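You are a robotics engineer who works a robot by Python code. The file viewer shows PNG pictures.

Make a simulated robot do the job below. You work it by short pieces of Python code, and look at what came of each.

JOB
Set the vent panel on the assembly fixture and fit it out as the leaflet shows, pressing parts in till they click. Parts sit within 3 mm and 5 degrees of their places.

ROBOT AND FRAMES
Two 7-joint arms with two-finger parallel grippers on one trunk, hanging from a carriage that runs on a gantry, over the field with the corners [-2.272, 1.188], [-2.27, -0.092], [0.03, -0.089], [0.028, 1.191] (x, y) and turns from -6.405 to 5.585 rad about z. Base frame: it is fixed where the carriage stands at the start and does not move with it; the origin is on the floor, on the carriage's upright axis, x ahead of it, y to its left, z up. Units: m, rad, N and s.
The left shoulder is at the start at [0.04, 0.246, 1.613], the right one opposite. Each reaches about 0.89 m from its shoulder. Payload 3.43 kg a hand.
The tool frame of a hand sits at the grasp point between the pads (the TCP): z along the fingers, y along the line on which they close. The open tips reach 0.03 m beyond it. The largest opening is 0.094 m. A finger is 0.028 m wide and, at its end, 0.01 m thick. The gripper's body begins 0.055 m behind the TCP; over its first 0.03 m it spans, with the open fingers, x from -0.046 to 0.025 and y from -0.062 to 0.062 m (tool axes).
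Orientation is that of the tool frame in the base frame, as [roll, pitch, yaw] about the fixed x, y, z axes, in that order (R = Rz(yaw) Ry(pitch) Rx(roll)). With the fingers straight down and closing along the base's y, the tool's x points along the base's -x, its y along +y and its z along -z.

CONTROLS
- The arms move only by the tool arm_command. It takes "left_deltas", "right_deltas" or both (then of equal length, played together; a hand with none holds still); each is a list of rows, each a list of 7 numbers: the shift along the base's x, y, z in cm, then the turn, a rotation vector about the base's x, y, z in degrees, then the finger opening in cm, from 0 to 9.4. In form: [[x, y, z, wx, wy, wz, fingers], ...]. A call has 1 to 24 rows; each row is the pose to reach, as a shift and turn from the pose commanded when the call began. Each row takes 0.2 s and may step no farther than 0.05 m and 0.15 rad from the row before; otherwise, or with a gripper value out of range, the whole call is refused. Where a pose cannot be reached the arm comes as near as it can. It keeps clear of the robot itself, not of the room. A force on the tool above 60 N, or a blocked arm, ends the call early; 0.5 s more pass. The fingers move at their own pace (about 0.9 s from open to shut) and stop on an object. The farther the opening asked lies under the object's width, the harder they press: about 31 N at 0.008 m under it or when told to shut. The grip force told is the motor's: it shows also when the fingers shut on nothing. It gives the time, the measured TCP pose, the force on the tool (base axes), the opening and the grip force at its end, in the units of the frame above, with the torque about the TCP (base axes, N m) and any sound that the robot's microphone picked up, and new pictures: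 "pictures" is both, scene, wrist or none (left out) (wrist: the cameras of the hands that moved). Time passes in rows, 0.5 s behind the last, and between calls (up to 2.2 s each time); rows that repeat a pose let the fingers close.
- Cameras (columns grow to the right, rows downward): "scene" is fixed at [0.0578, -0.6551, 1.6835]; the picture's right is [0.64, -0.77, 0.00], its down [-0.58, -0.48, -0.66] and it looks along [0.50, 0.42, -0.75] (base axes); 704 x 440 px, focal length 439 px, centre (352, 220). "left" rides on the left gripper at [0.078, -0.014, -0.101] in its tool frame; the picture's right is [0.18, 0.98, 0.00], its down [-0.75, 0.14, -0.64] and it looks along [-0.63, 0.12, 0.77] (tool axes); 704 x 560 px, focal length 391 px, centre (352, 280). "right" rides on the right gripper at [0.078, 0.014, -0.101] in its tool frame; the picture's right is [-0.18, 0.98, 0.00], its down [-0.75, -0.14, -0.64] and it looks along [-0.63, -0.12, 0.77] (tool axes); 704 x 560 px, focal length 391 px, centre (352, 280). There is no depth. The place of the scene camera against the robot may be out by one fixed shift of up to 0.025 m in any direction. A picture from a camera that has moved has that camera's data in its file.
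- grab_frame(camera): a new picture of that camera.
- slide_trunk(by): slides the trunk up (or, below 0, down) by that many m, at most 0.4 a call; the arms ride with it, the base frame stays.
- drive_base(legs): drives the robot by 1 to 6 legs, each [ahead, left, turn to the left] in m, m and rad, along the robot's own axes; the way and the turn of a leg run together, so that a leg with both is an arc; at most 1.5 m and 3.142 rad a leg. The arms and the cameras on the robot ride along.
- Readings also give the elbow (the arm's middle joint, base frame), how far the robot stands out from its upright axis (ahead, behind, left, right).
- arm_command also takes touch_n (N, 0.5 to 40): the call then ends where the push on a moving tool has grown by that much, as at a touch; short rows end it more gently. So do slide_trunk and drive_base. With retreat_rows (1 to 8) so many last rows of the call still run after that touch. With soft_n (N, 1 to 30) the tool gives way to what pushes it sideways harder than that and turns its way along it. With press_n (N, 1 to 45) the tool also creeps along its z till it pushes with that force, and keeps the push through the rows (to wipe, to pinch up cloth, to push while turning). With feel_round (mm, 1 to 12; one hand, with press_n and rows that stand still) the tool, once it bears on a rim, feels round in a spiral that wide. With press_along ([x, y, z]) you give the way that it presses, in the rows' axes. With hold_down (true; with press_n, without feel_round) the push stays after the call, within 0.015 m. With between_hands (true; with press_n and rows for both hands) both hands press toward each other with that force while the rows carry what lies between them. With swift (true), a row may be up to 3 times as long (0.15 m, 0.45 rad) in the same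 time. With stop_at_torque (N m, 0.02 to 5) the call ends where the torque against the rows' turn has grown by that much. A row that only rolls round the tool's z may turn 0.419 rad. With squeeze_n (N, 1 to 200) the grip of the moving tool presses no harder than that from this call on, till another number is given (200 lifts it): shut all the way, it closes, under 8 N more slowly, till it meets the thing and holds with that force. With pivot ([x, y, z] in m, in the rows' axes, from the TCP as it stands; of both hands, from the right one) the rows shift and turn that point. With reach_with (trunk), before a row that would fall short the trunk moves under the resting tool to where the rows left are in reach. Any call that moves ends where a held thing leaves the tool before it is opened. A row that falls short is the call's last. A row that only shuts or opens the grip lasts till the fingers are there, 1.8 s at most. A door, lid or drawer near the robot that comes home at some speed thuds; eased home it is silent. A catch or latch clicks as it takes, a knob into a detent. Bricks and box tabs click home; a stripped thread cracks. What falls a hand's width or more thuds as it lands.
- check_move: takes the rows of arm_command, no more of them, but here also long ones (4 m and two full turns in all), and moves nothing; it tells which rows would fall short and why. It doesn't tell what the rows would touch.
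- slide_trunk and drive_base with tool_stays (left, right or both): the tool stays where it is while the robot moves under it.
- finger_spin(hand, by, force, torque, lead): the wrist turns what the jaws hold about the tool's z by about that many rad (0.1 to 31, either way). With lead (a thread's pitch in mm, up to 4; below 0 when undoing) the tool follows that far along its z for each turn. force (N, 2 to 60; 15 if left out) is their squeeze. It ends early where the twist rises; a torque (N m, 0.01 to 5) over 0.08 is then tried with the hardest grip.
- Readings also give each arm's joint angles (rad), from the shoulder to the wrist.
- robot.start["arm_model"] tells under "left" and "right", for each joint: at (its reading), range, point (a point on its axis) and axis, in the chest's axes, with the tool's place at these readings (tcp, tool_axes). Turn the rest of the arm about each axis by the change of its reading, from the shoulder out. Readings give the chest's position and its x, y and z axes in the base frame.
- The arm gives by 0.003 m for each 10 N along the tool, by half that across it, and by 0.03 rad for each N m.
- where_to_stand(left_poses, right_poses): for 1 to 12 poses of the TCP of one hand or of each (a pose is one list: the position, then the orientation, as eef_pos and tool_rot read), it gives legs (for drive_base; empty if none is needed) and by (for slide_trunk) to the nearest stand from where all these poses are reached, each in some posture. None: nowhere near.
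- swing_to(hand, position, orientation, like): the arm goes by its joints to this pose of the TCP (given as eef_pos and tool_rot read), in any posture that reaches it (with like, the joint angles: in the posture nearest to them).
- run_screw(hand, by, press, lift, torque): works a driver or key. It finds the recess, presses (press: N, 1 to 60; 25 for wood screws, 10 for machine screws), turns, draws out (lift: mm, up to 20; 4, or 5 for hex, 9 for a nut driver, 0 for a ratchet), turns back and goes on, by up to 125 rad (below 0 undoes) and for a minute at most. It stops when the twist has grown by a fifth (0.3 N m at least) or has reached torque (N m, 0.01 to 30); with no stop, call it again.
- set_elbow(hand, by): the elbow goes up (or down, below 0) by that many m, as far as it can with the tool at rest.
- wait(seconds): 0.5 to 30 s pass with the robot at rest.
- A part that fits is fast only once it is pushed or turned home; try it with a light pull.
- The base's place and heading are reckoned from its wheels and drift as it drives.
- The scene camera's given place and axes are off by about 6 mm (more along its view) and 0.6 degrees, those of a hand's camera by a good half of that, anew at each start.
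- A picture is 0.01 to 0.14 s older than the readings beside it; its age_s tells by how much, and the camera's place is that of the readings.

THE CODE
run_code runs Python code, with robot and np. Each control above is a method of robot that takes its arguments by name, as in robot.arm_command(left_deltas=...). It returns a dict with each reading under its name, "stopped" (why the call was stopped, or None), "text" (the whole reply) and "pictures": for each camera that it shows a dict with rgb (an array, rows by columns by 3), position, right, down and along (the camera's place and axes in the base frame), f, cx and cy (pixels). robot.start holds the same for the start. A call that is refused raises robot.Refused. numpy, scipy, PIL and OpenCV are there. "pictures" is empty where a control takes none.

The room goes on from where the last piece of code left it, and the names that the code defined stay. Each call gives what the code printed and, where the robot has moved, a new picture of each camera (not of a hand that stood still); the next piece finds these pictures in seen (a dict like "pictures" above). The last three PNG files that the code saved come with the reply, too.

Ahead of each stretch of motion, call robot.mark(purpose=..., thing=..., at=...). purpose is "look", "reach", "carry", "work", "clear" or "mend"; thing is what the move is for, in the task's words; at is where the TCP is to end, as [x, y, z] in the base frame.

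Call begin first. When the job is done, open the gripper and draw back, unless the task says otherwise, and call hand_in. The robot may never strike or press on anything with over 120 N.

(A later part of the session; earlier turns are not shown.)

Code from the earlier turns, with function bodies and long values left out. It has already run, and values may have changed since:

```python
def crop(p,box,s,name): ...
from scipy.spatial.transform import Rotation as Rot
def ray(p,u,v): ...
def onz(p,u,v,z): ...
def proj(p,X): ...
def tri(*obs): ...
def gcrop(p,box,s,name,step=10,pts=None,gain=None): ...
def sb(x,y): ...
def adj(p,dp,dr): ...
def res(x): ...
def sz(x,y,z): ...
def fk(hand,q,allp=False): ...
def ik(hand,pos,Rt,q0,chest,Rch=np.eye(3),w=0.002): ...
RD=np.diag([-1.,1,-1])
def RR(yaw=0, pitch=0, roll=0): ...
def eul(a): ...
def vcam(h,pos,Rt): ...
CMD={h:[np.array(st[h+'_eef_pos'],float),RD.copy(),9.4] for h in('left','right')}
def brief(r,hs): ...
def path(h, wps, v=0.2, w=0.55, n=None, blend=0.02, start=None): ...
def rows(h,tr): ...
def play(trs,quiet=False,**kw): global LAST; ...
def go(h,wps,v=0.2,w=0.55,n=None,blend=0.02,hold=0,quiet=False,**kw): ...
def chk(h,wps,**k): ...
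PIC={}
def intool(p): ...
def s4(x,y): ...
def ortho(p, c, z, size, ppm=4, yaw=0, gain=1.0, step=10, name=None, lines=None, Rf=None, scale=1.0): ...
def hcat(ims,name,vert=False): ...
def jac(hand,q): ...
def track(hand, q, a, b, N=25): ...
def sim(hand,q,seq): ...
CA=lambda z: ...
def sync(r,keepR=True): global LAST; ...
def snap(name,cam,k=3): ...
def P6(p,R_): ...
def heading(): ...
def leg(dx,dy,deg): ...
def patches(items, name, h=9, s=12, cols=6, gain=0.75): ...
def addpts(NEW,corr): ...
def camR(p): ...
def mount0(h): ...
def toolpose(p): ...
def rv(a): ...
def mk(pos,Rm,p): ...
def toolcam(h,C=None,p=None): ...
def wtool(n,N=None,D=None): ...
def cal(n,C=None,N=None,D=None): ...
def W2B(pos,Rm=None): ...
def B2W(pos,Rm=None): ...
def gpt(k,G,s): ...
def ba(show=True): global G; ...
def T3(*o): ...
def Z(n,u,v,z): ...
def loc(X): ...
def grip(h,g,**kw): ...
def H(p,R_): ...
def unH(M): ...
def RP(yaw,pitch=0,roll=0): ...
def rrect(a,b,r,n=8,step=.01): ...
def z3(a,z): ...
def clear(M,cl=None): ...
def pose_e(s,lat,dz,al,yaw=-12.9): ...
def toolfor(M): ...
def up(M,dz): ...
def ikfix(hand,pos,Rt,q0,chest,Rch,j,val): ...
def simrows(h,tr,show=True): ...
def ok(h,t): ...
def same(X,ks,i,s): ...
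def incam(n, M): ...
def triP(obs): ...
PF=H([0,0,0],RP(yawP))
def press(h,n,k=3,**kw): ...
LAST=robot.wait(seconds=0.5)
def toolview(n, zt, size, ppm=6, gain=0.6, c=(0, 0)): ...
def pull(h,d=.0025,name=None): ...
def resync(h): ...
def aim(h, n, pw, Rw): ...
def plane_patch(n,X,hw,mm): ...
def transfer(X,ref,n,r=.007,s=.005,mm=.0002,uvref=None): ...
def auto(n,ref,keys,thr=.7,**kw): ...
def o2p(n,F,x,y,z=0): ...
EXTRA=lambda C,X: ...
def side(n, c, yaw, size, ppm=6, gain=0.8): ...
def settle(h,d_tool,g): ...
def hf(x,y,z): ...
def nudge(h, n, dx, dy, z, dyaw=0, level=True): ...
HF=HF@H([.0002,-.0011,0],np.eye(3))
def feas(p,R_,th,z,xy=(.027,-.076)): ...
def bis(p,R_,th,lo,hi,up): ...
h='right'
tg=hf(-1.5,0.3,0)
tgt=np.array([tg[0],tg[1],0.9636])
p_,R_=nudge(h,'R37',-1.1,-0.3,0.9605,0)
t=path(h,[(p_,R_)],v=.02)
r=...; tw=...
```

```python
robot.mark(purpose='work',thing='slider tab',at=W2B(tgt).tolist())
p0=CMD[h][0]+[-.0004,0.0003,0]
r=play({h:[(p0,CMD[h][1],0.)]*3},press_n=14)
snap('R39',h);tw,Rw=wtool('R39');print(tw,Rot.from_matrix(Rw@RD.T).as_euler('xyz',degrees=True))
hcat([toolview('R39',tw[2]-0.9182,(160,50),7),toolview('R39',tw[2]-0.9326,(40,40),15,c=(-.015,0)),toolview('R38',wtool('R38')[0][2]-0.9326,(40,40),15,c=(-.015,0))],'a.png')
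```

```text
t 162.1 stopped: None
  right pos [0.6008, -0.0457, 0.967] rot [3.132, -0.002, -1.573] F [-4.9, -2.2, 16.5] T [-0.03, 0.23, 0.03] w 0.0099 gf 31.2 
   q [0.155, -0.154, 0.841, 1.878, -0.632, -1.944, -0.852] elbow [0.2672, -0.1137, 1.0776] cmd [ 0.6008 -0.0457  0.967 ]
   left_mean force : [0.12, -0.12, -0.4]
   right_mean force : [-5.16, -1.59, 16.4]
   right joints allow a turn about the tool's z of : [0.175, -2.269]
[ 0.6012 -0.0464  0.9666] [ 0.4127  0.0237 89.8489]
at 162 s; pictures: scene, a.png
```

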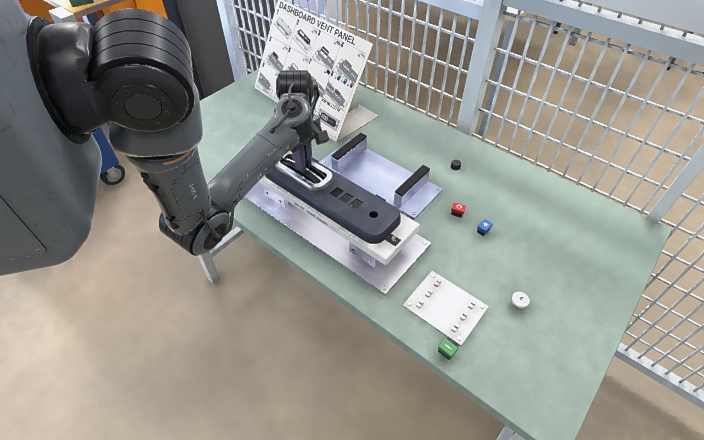

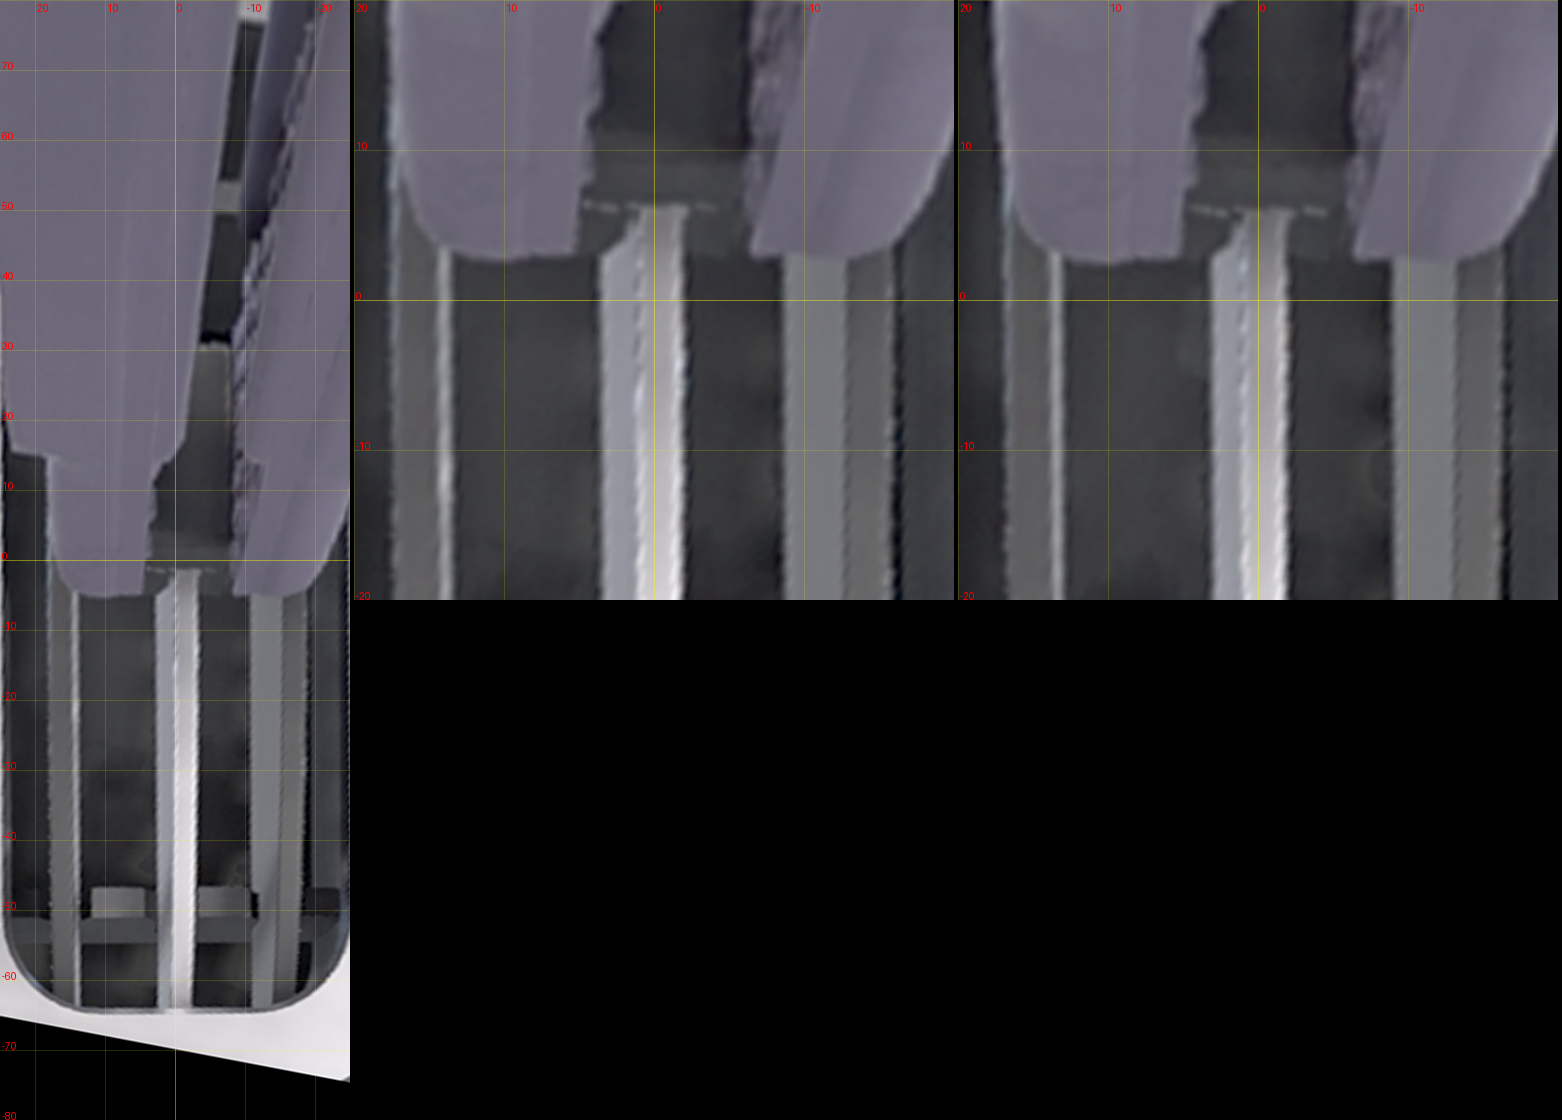

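```python
p0=CMD[h][0].copy()
r=play({h:[(p0+[-.0004,0,.0065],CMD[h][1],0.)]*2})
```

```text
t 162.7 stopped: None
  right pos [0.601, -0.0448, 0.9661] rot [3.134, 0.002, -1.573] F [-0.3, 0.9, -0.2] T [0.0, 0.01, 0.0] w 0.0099 gf 31.1 
   q [0.155, -0.155, 0.841, 1.885, -0.632, -1.946, -0.855] elbow [0.2672, -0.1137, 1.0776] cmd [ 0.6004 -0.0457  0.9735]
   right joints allow a turn about the tool's z of : [0.175, -2.269]
at 163 s; pictures: scene
```

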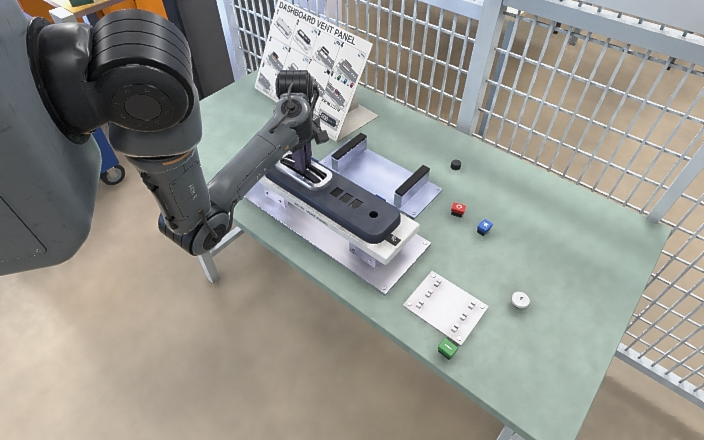

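```python
resync(h);CMD[h][1]=PIC['R37']['cmd'][1].copy()
p0=CMD[h][0].copy();R0_=CMD[h][1]
robot.mark(purpose='clear',thing='slider tab',at=(p0+[0,0,.03]).tolist())
t=[(p0,R0_,2.0),(p0+[0,0,.008],R0_,2.0),(p0+[0,0,.022],R0_,4.0),(p0+[0,-.002,.03],R0_,5.2)]
play({h:t});resync(h)
snap('R40',h);tw,Rw=wtool('R40');print(tw,Rot.from_matrix(Rw@RD.T).as_euler('xyz',degrees=True))
hcat([ortho('R40',HF[:2,3],0.9182,(160,70),6,90,.6),ortho('R40',HF[:2,3],0.9432,(160,70),6,90,.6)],'a.png')
```

```text
t 164.4 stopped: None
  right pos [0.5997, -0.0466, 0.9975] rot [3.136, 0.002, -1.573] F [0.5, -1.1, 0.2] T [0.01, -0.02, 0.01] w 0.0519 gf 0.1 
   q [0.133, -0.126, 0.768, 1.962, -0.438, -2.011, -0.981] elbow [0.2708, -0.1222, 1.076] cmd [ 0.601  -0.0468  0.9961]
   right joints allow a turn about the tool's z of : [0.175, -1.92]
[ 0.6002 -0.0475  0.9979] [ 0.1853 -0.1291 89.8485]
at 164 s; pictures: scene, right, a.png
```

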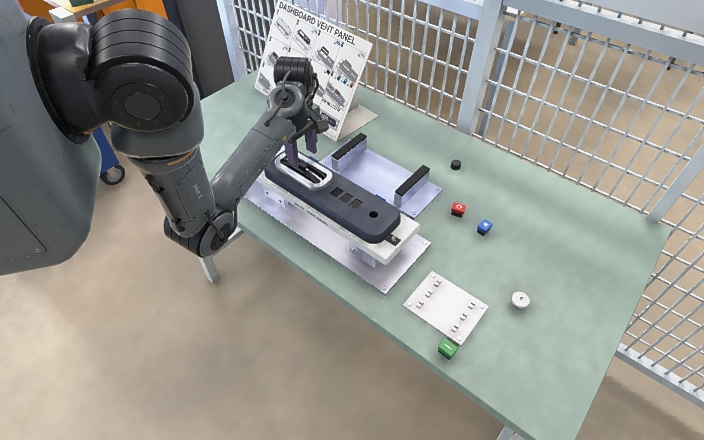

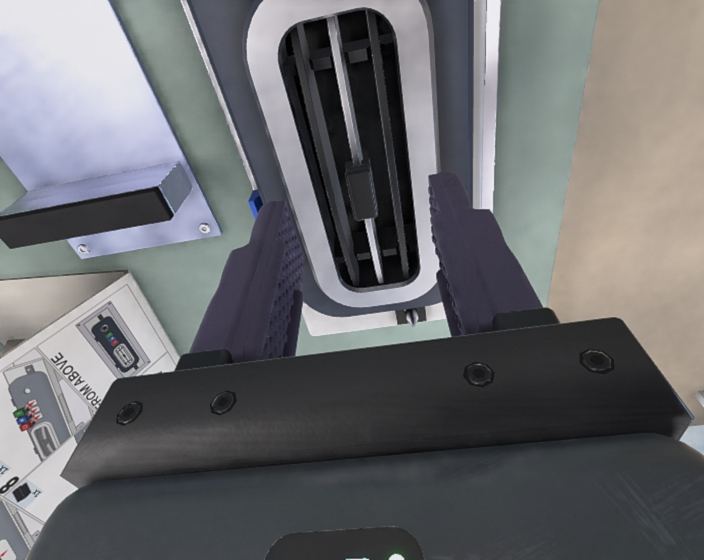

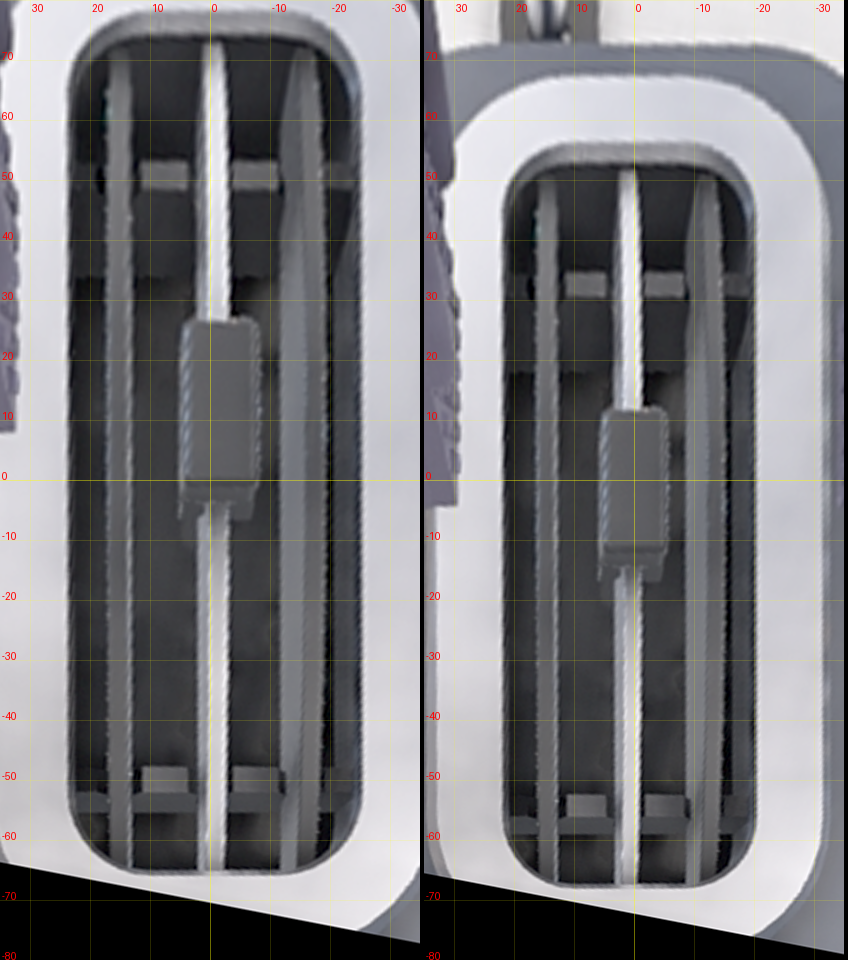

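```python
snap('S12','scene')
ims=[ortho(n,(0.8283,-0.376),0.829,(70,70),6,17,.7) for n in ('R32','R34','S12')]
hcat(ims,'a.png')
q=np.array(LAST['right_joint angles']);c=np.array(LAST['chest position']);th=np.degrees(heading())
def C(z):return np.array([c[0],c[1],z])
q2=sim('right',q,[(CMD[h][0],CMD[h][1],C(c[2]),th),(np.array([.70,-.2,.995]),RR(55),C(c[2]),th),(np.array([.8283,-.376,.90]),RR(17),C(c[2]),th),(np.array([.8283,-.376,.8485]),RR(17),C(c[2]-.03),th),(np.array([.8283,-.376,.8985]),RR(17),C(c[2]+.02),th),(np.array([.74,-.29,.985]),RR(50),C(c[2]+.02),th),(np.array([.6,-.153,.975]),RR(90),C(c[2]+.02),th)])
```

```text
[ 0.7   -0.2    0.995] 1.4066 54.21988923102523 [ 0.17  0.15  1.03  1.73 -0.19 -1.95 -0.87] err 0.036 elbow(chest) [ 0.111 -0.323 -0.324]
[ 0.828 -0.376  0.9  ] 1.4066 54.21988923102523 [ 0.29  0.72  1.15  0.62  0.03 -1.39 -0.63] err 0.000 elbow(chest) [ 0.121 -0.491 -0.222]
[ 0.828 -0.376  0.848] 1.3766 54.21988923102523 [ 0.32  0.77  1.13  0.47  0.02 -1.29 -0.63] err 0.000 elbow(chest) [ 0.124 -0.503 -0.207]
[ 0.828 -0.376  0.898] 1.4266 54.21988923102523 [ 0.32  0.77  1.13  0.47  0.02 -1.29 -0.63] err 0.000 elbow(chest) [ 0.124 -0.503 -0.207]
[ 0.74  -0.29   0.985] 1.4266 54.21988923102523 [ 0.18  0.3   1.19  1.47 -0.23 -1.82 -0.92] err 0.000 elbow(chest) [ 0.106 -0.374 -0.308]
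[ 0.6   -0.153  0.975] 1.4266 54.21988923102523 [ 0.08 -0.16  1.06  1.96 -0.49 -1.89 -1.22] err 0.000 elbow(chest) [ 0.083 -0.219 -0.336]
at 164 s; pictures: a.png
```

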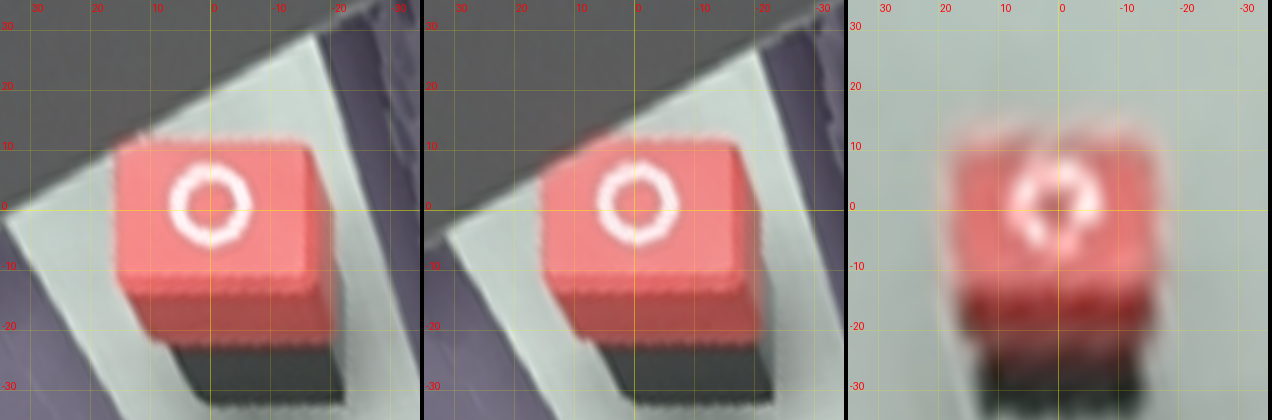

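```python
s=cal('S12');r40=cal('R40')
print(tri((s,399,192),(r40,168,205)))
for z in (.85,.86):print(onz(s,397,191,z),onz(s,428,168,z))
t=path(h,[([.70,-.17,.985],RR(68)),([.815,-.355,.945],RR(20)),([.8283,-.376,.905],RR(17))],v=.22,blend=.025)
ok(h,t);simrows(h,t)
```

```text
(array([ 0.7982, -0.0943,  0.787 ]), [array([-32. , -15.3]), array([ -89.2, -123.7])])
[ 0.7536 -0.2283  0.85  ] [ 0.8804 -0.2415  0.85  ]
[ 0.7451 -0.2335  0.86  ] [ 0.8704 -0.2466  0.86  ]
1 [ 0.13 -0.1   0.79  1.95 -0.4  -1.98 -1.  ] 0.035 [ 0.107 -0.234 -0.333]
2 [ 0.15 -0.05  0.85  1.9  -0.36 -1.98 -1.01] 0.024 [ 0.11  -0.252 -0.333]
3 [ 0.17  0.01  0.92  1.83 -0.33 -1.97 -1.  ] 0.005 [ 0.115 -0.275 -0.331]
4 [ 0.19  0.08  0.98  1.75 -0.3  -1.94 -0.98] 0.000 [ 0.119 -0.301 -0.326]
5 [ 0.19  0.15  1.02  1.67 -0.27 -1.91 -0.95] 0.000 [ 0.12  -0.322 -0.322]
6 [ 0.19  0.2   1.05  1.6  -0.23 -1.88 -0.91] 0.000 [ 0.118 -0.34  -0.317]
7 [ 0.2   0.25  1.07  1.53 -0.2  -1.85 -0.86] 0.000 [ 0.117 -0.358 -0.312]
8 [ 0.2   0.31  1.1   1.45 -0.16 -1.81 -0.82] 0.000 [ 0.116 -0.376 -0.305]
9 [ 0.2   0.37  1.12  1.35 -0.12 -1.77 -0.78] 0.000 [ 0.115 -0.395 -0.297]
10 [ 0.21  0.44  1.13  1.25 -0.08 -1.73 -0.73] 0.000 [ 0.114 -0.415 -0.286]
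11 [ 0.22  0.51  1.15  1.13 -0.04 -1.68 -0.69] 0.000 [ 0.114 -0.435 -0.273]
12 [ 0.24  0.58  1.15  0.98  0.   -1.6  -0.64] 0.000 [ 0.116 -0.457 -0.256]
13 [ 0.26  0.66  1.16  0.79  0.01 -1.49 -0.63] 0.000 [ 0.118 -0.477 -0.238]
14 [ 0.29  0.71  1.15  0.65  0.02 -1.41 -0.62] 0.000 [ 0.119 -0.49  -0.224]
at 164 s; pictures: scene
```

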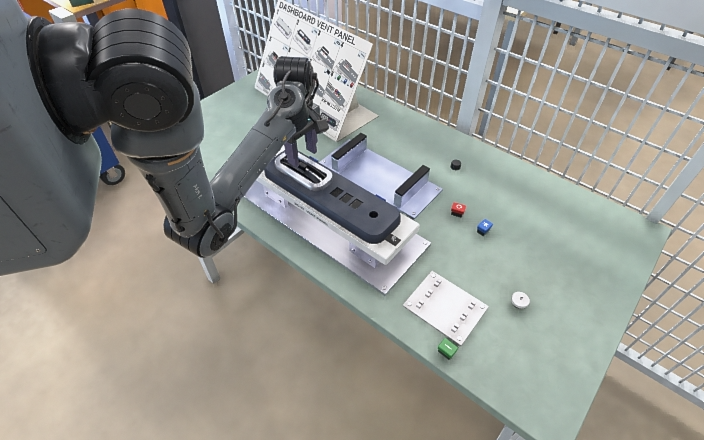

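```python
SW=np.array([0.8290,-0.3760,0.8485])
robot.mark(purpose='reach',thing='red switch',at=W2B(SW).tolist())
p_,R_=W2B([SW[0],SW[1]-.001,0.908],RR(17))
t=path(h,[([.70,-.17,.985],RR(68),5.2),([.815,-.355,.945],RR(20)),(p_,R_)],v=.22,blend=.025)
def look(n,zs,size=(70,70),ppm=8,c=(0,0),gain=.7):
    global tw,Rw
    snap(n,h);tw,Rw=wtool(n);print(n,tw,Rot.from_matrix(Rw@RD.T).as_euler('xyz',degrees=True))
    hcat([toolview(n,tw[2]-z,size,ppm,gain,c) for z in zs],'a.png')
if ok(h,t):
    r=play({h:t})
    if not r['stopped']:
        r=robot.slide_trunk(by=-0.035);sync(r)
        look('R41',[.829,.8])
```

```text
t 167.5 stopped: None
  right pos [0.8302, -0.3766, 0.9078] rot [-3.141, -0.003, -2.844] F [-0.4, -0.7, -0.3] T [0.01, -0.02, 0.02] w 0.0519 gf 0.1 
   q [0.286, 0.724, 1.145, 0.644, -0.01, -1.415, -0.597] elbow [0.4937, -0.2696, 1.185] cmd [ 0.8287 -0.3762  0.908 ]
   right joints allow a turn about the tool's z of : [4.363, -3.142]
t 168.6 stopped: None
  left pos [0.2203, 0.4393, 0.9604] rot [3.141, 0.0, -0.649] F [0.1, 0.2, -0.8] T [-0.03, 0.01, -0.02] w 0.0879 gf 0.1 
   q [0.363, -0.155, -0.019, 1.503, -0.436, -1.904, 2.035] elbow [-0.0211, 0.1882, 1.0724] cmd [0.2203 0.4393 0.9604]
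  right pos [0.8298, -0.3758, 0.8731] rot [-3.138, -0.001, -2.842] F [-0.5, 0.3, -0.1] T [0.01, 0.0, -0.02] w 0.0519 gf 0.1 
   q [0.286, 0.724, 1.143, 0.644, -0.01, -1.412, -0.599] elbow [0.4935, -0.2706, 1.1535] cmd [ 0.8298 -0.3758  0.8731]
chest [0.0259, -0.0777, 1.3726] [0.0239, -0.0767, 0.943]
R41 [ 0.8302 -0.3768  0.8733] [-0.382   0.0632 17.1149]
at 169 s; pictures: scene, right, left, a.png
```

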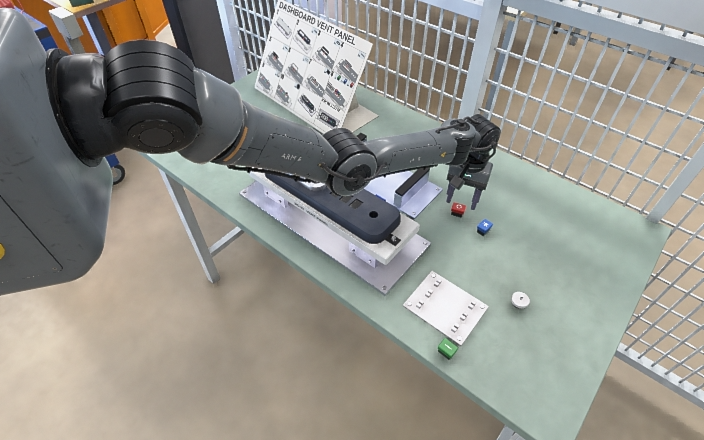

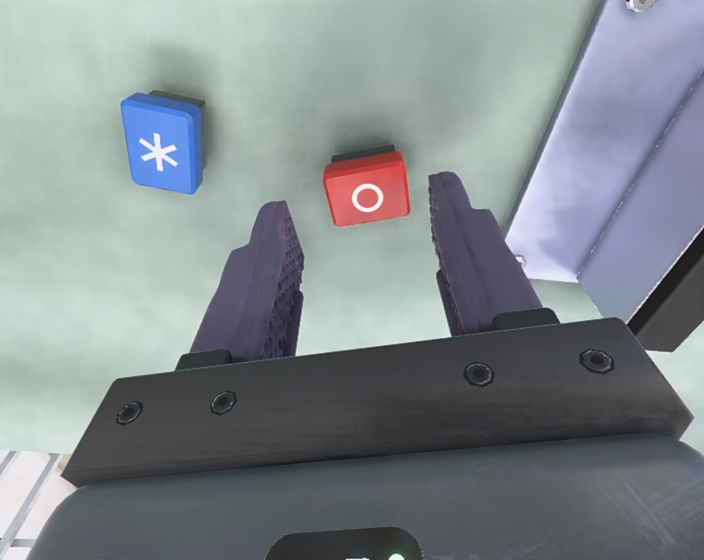

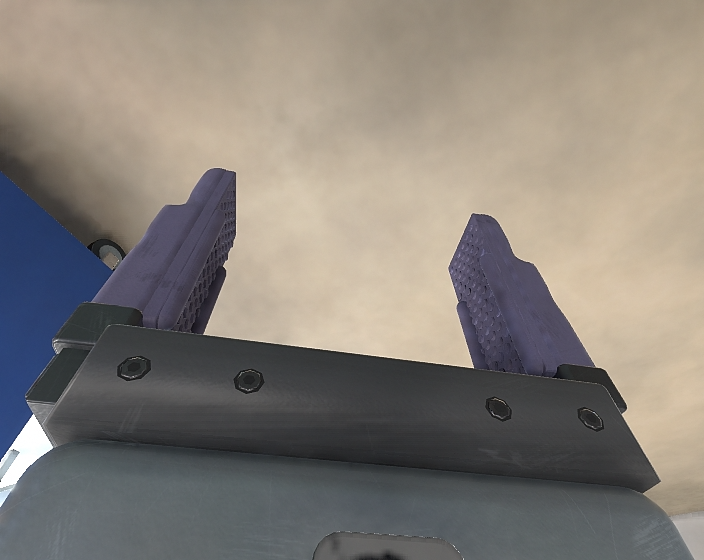

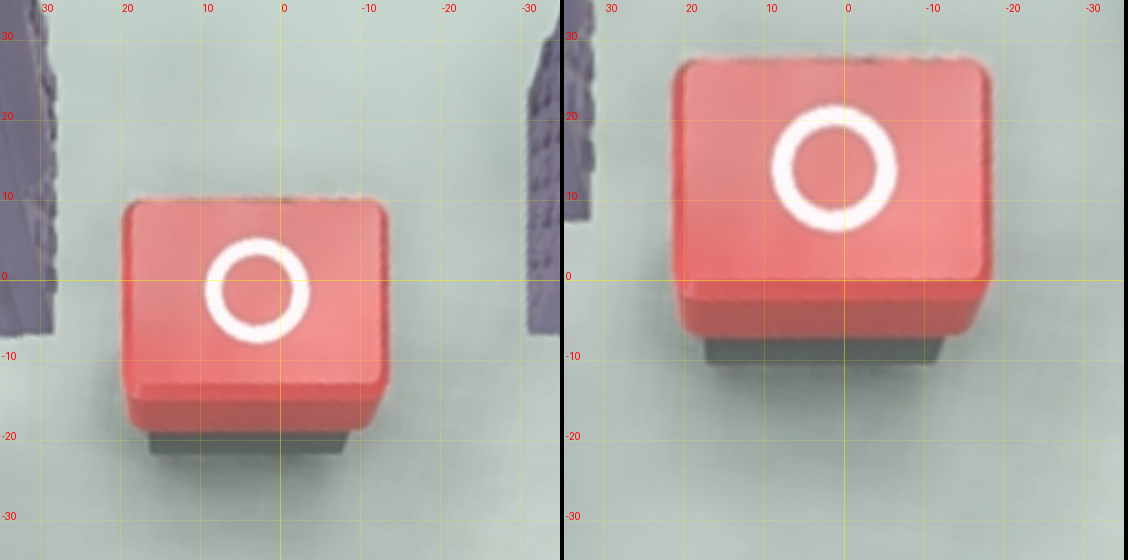

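```python
def blob(n,box,thr=200):
    a=PIC[n]['rgb'][box[1]:box[3],box[0]:box[2]].astype(float);m=a.min(2);w=np.clip((m-m.min()-30)/(m.max()-m.min()-30),0,1)
    yy,xx=np.mgrid[box[1]:box[3],box[0]:box[2]];return (w*(xx+.5)).sum()/w.sum(),(w*(yy+.5)).sum()/w.sum()
u1=blob('R41',(348,180,388,216));u2=blob('R34',(357,327,382,345));print(u1,u2)
print(tri((cal('R41'),*u1),(cal('R34'),*u2)))
c=tw+Rw@RD@np.array([-1.3-12.5,2.9,0])/1000;c[2]=0.815
c2=tw+Rw@RD@np.array([-1.3-10,2.9,0])/1000;c2[2]=0.815
hcat([side('R41',c,107,(50,44),8),side('R34',c,107,(50,44),8),side('R41',c2,107,(50,44),8),side('R34',c2,107,(50,44),8)],'a.png')
ortho('R41',(0.817,-0.458),0.829,(60,60),8,86,.7).save('b.png')
```

```text
(np.float64(367.5140638071766), np.float64(197.69284599905038)) (np.float64(368.960891243378), np.float64(336.8610158928015))
(array([ 0.8297, -0.3751,  0.8276]), [array([-1.3,  2.2]), array([ 1.1, -0.7])])
at 169 s; pictures: a.png, b.png
```

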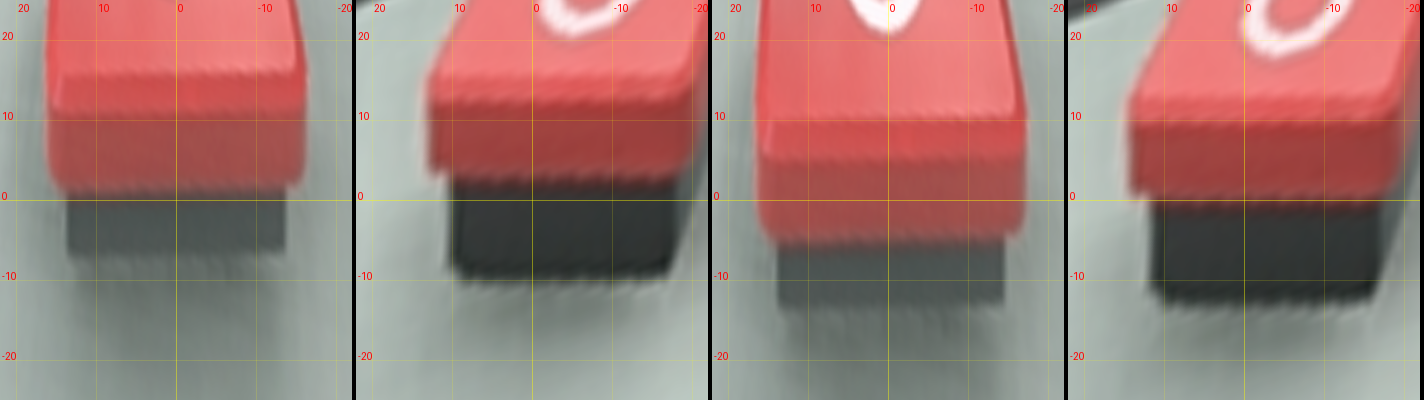

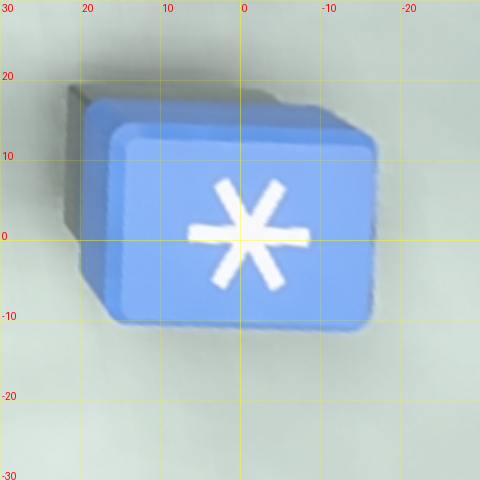

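```python
p_,R_=nudge(h,'R41',-0.6,2.8,0.8478,0)
t=path(h,[(p_,R_,5.2)],v=.08)
if ok(h,t):
    play({h:t+[(p_,R_,0.0)]})
    look('R42',[.8276,.8])
```

```text
t 170.6 stopped: None
  right pos [0.8287, -0.3733, 0.8478] rot [3.137, -0.005, -2.844] F [-0.1, -0.4, 0.0] T [-0.02, 0.02, 0.06] w 0.033 gf 31.1 
   q [0.319, 0.77, 1.124, 0.478, -0.012, -1.306, -0.595] elbow [0.5072, -0.2741, 1.1621] cmd [ 0.8284 -0.3733  0.8476]
   right joints allow a turn about the tool's z of : [4.014, -2.793]
R42 [ 0.8288 -0.3737  0.8476] [ 0.1749  0.2591 17.0272]
at 171 s; pictures: scene, right, a.png
```

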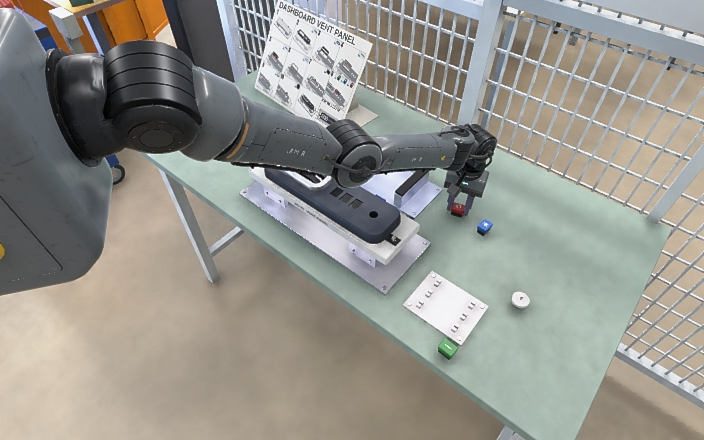

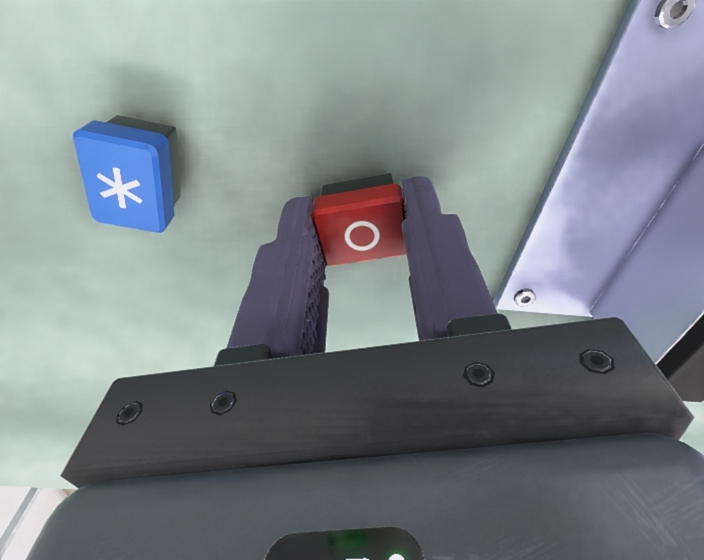

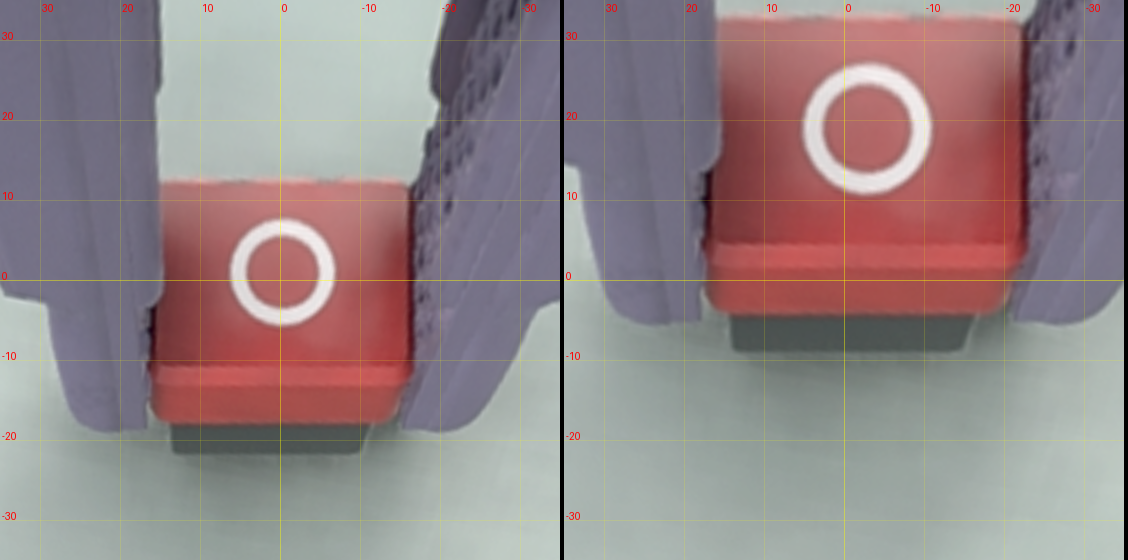

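```python
HOLE={k:(PF@np.array([x/1000,0,0,1]))[:3] for k,x in dict(red=-24.3,blue=-54.3,green=-84.3,dial=-136).items()};print(HOLE)
tgt=np.array([HOLE['red'][0]-.0005,HOLE['red'][1]-.001,0.9505])
robot.mark(purpose='carry',thing='red switch',at=W2B(tgt).tolist())
r=robot.slide_trunk(by=0.045);sync(r)
p_,R_=W2B([tgt[0],tgt[1],0.973],RR(90))
t=path(h,[([.79,-.345,.96],RR(28)),([.68,-.235,.985],RR(65)),(p_+[.008,-.008,.01],R_),(p_,R_)],v=.2,blend=.018)
if ok(h,t):
    play({h:t})
    look('R43',[.9185,tw[2]*0+.973-.0476],(110,60),8,(-.025,0))
```

```text
{'red': array([ 0.5994, -0.1535,  0.893 ]), 'blue': array([ 0.5993, -0.1835,  0.893 ]), 'green': array([ 0.5993, -0.2135,  0.893 ]), 'dial': array([ 0.5992, -0.2652,  0.893 ])}
t 171.8 stopped: None
  left pos [0.2194, 0.4395, 1.0042] rot [3.139, 0.0, -0.649] F [-0.5, -0.1, -0.3] T [-0.05, 0.02, -0.03] w 0.0879 gf 0.0 
   q [0.365, -0.157, -0.016, 1.501, -0.445, -1.904, 2.042] elbow [-0.0182, 0.19, 1.1167] cmd [0.2194 0.4395 1.0042]
  right pos [0.8271, -0.373, 0.8926] rot [3.139, -0.003, -2.844] F [0.3, 0.4, -0.4] T [-0.02, -0.02, 0.02] w 0.033 gf 30.4 
   q [0.314, 0.763, 1.127, 0.496, -0.017, -1.311, -0.59] elbow [0.5057, -0.2691, 1.2054] cmd [ 0.8271 -0.373   0.8926]
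chest [0.026, -0.0779, 1.4173] [0.0238, -0.0767, 0.943]
t 175.0 stopped: None
  right pos [0.6001, -0.1531, 0.9731] rot [-3.138, 0.0, -1.567] F [-0.2, 0.7, -0.1] T [0.02, 0.03, 0.0] w 0.033 gf 31.3 
   q [0.11, -0.171, 1.093, 1.977, -0.538, -1.916, -1.21] elbow [0.2538, -0.13, 1.0819] cmd [ 0.5987 -0.1535  0.973 ]
   right joints allow a turn about the tool's z of : [0.698, -1.92]
R43 [ 0.6001 -0.1541  0.9732] [-0.3402  0.0164 90.1762]
at 175 s; pictures: scene, right, left, a.png
```

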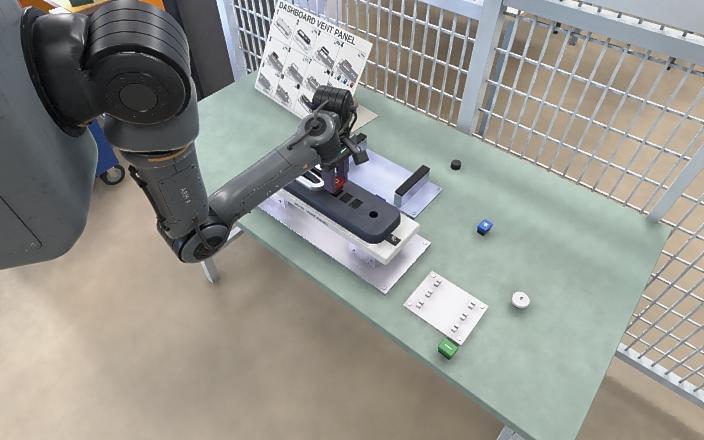

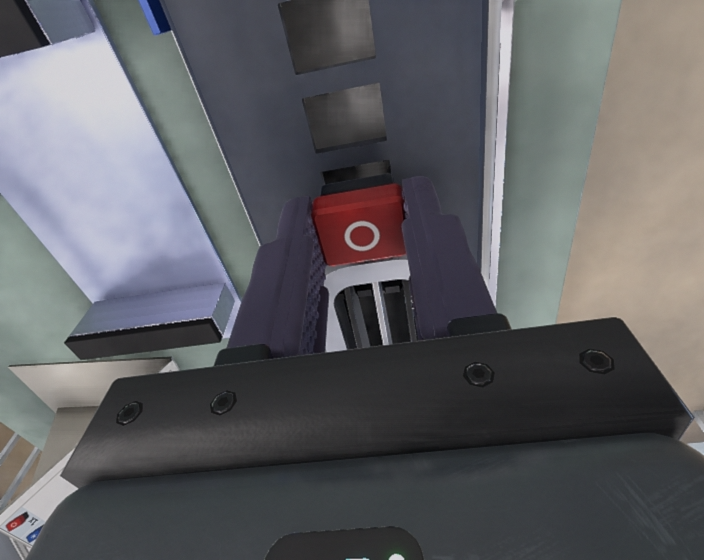

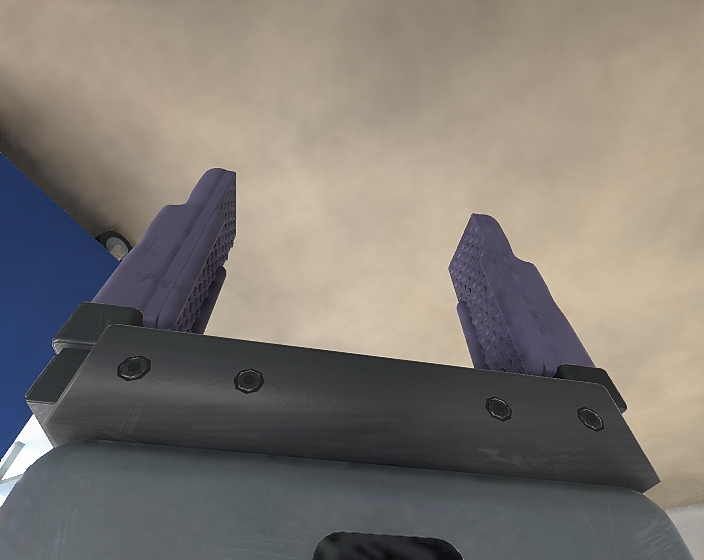

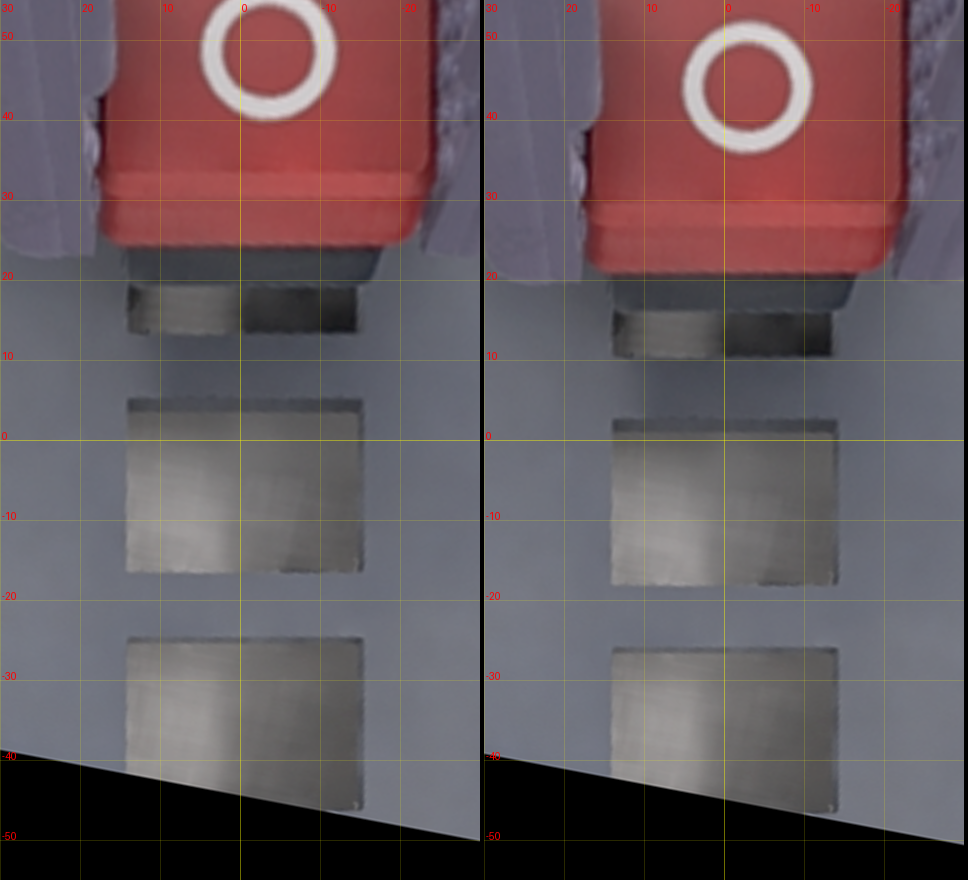

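```python
p1,R_=nudge(h,'R43',-1.6,-0.7,0.9685,0)
p2=p1.copy();p2[2]-=0.021
t=path(h,[(p1,R_),(p2,R_)],v=.022,blend=0.001)
if ok(h,t):
    r=play({h:t},touch_n=5)
    look('R44',[.9185],(110,60),8,(-.025,0))
```

```text
t 176.9 stopped: None
  right pos [0.6004, -0.154, 0.9493] rot [3.14, -0.001, -1.57] F [-0.3, 3.0, 3.1] T [0.07, 0.01, -0.02] w 0.033 gf 31.0 
   q [0.073, -0.157, 1.073, 1.915, -0.541, -1.852, -1.178] elbow [0.2504, -0.144, 1.0799] cmd [ 0.5994 -0.1551  0.9473]
   right joints allow a turn about the tool's z of : [0.698, -2.094]
R44 [ 0.6006 -0.1547  0.9488] [-0.0021  0.0465 90.0417]
at 177 s; pictures: scene, right, a.png
```

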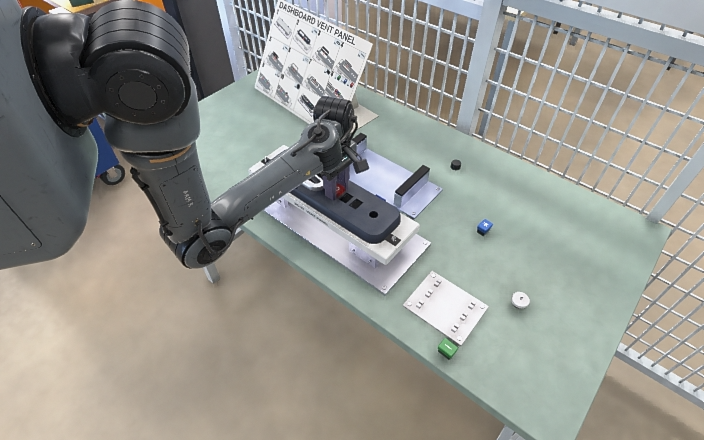

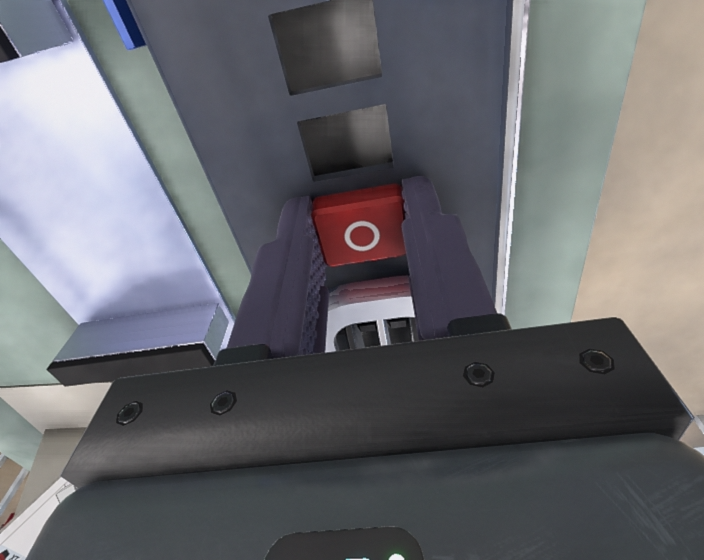

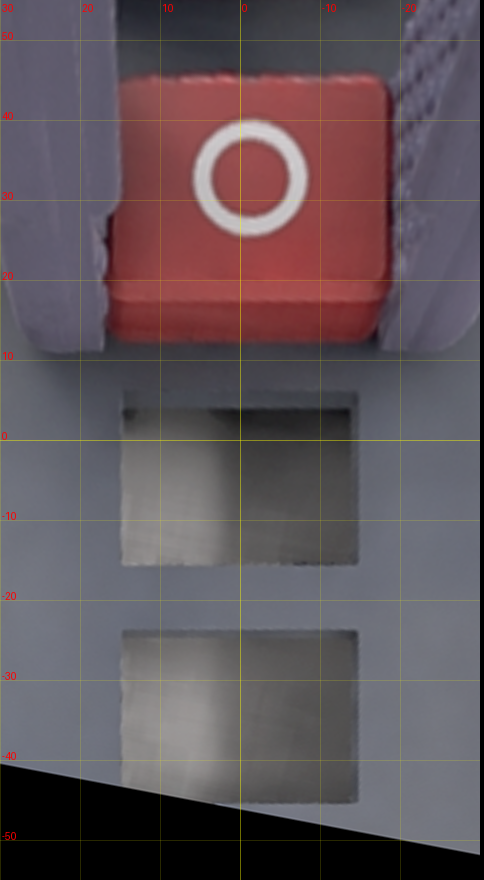

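```python
robot.mark(purpose='work',thing='red switch',at=CMD[h][0].tolist())
p0=CMD[h][0]+[0,0.0007,0]
r=play({h:[(p0,CMD[h][1],0.)]*3},press_n=14)
look('R45',[.9185],(110,60),8,(-.025,0))
```

```text
t 177.6 stopped: None
  right pos [0.6, -0.1551, 0.9475] rot [3.142, -0.001, -1.567] F [-4.7, 1.0, 14.0] T [0.14, 0.03, 0.04] w 0.033 gf 30.7 
   q [0.075, -0.157, 1.075, 1.913, -0.541, -1.848, -1.18] elbow [0.2526, -0.141, 1.0791] cmd [ 0.6    -0.1551  0.9475]
   left_mean force : [0.04, 0.48, 0.12]
   right_mean force : [-5.12, 0.6, 13.45]
   right joints allow a turn about the tool's z of : [0.698, -2.269]
R45 [ 0.6004 -0.1558  0.9475] [-0.1284 -0.0089 90.1513]
at 178 s; pictures: scene, a.png
```

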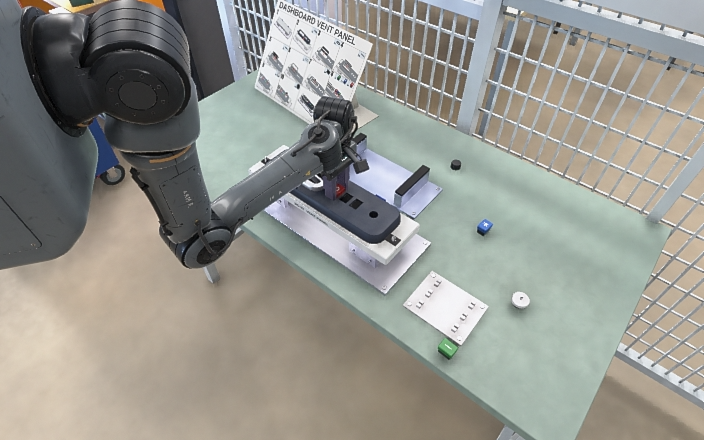

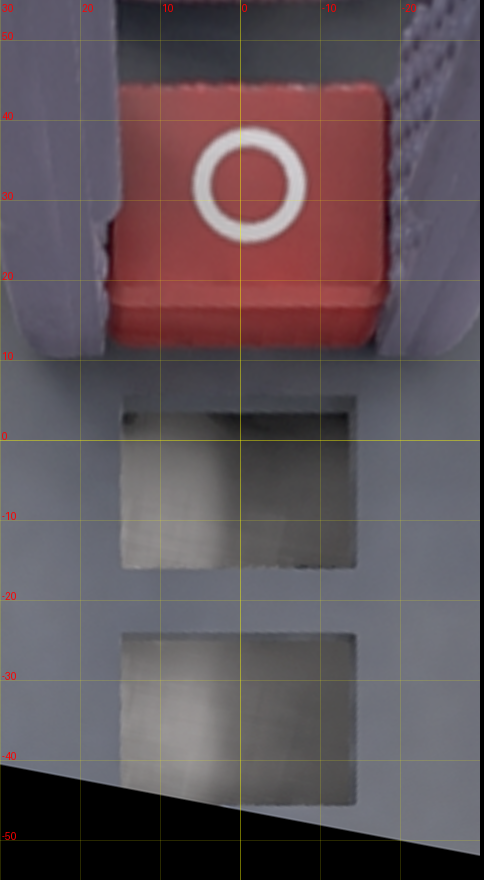

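```python
p0=CMD[h][0]+[-.0006,0,0]
r=play({h:[(p0,CMD[h][1],0.)]*4},press_n=26)
look('R46',[.9185],(110,60),8,(-.025,0))
```

```text
t 178.6 stopped: None
  right pos [0.6, -0.1551, 0.9475] rot [3.142, -0.001, -1.567] F [-8.7, 1.2, 27.1] T [0.24, 0.13, 0.03] w 0.033 gf 31.2 
   q [0.075, -0.159, 1.077, 1.915, -0.541, -1.848, -1.18] elbow [0.2522, -0.1394, 1.0776] cmd [ 0.6    -0.1551  0.9475]
   left_mean force : [0.32, -0.3, 0.16]
   right_mean force : [-8.77, 1.84, 25.76]
   right joints allow a turn about the tool's z of : [0.698, -2.269]
R46 [ 0.6004 -0.1558  0.9475] [-0.1328 -0.0188 90.1516]
at 179 s; pictures: scene, a.png
```

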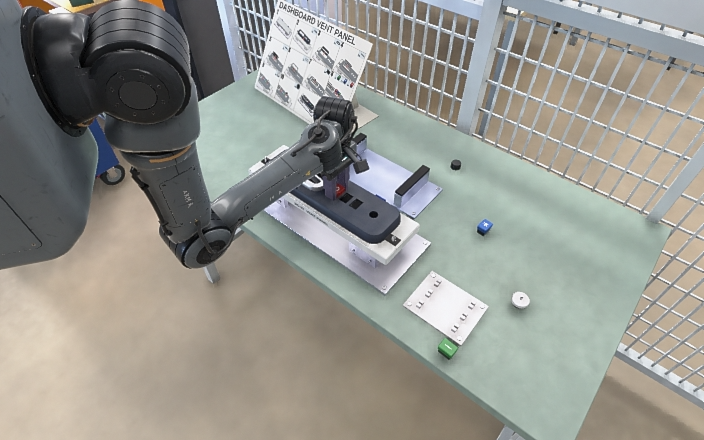

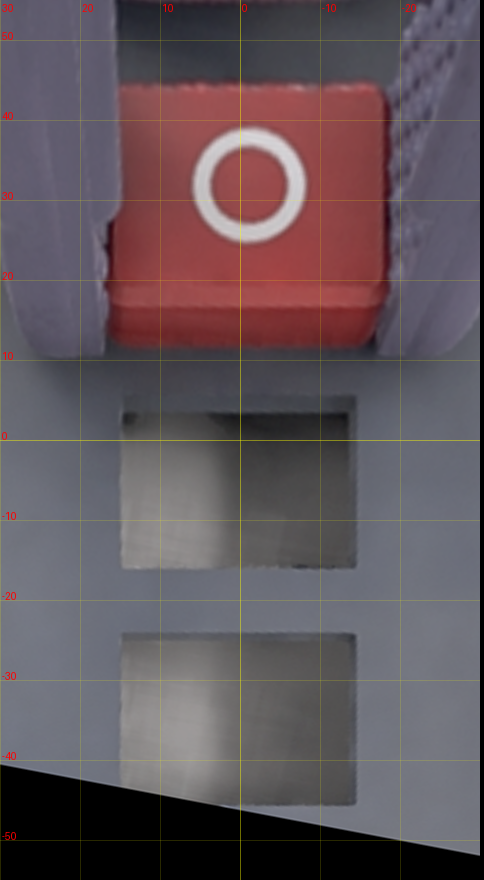

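```python
p0=CMD[h][0].copy()
r=play({h:[(p0+[0,0,.008],CMD[h][1],0.),(p0+[0,0,.012],CMD[h][1],0.),(p0+[0,0,.0148],CMD[h][1],0.),(p0+[0,0,.0148],CMD[h][1],0.)]})
look('R47',[.9177],(110,60),8,(-.025,0))
```

```text
t 179.5 stopped: None
  right pos [0.5999, -0.1552, 0.9532] rot [3.14, -0.005, -1.568] F [0.8, 0.5, -0.3] T [0.04, 0.0, -0.01] w 0.033 gf 31.2 
   q [0.079, -0.159, 1.075, 1.929, -0.539, -1.868, -1.183] elbow [0.2521, -0.1392, 1.0788] cmd [ 0.6    -0.1551  0.9623]
   right joints allow a turn about the tool's z of : [0.698, -2.094]
R47 [ 0.6003 -0.1559  0.9534] [ 0.0209  0.2576 90.0839]
at 180 s; pictures: scene, right, a.png
```

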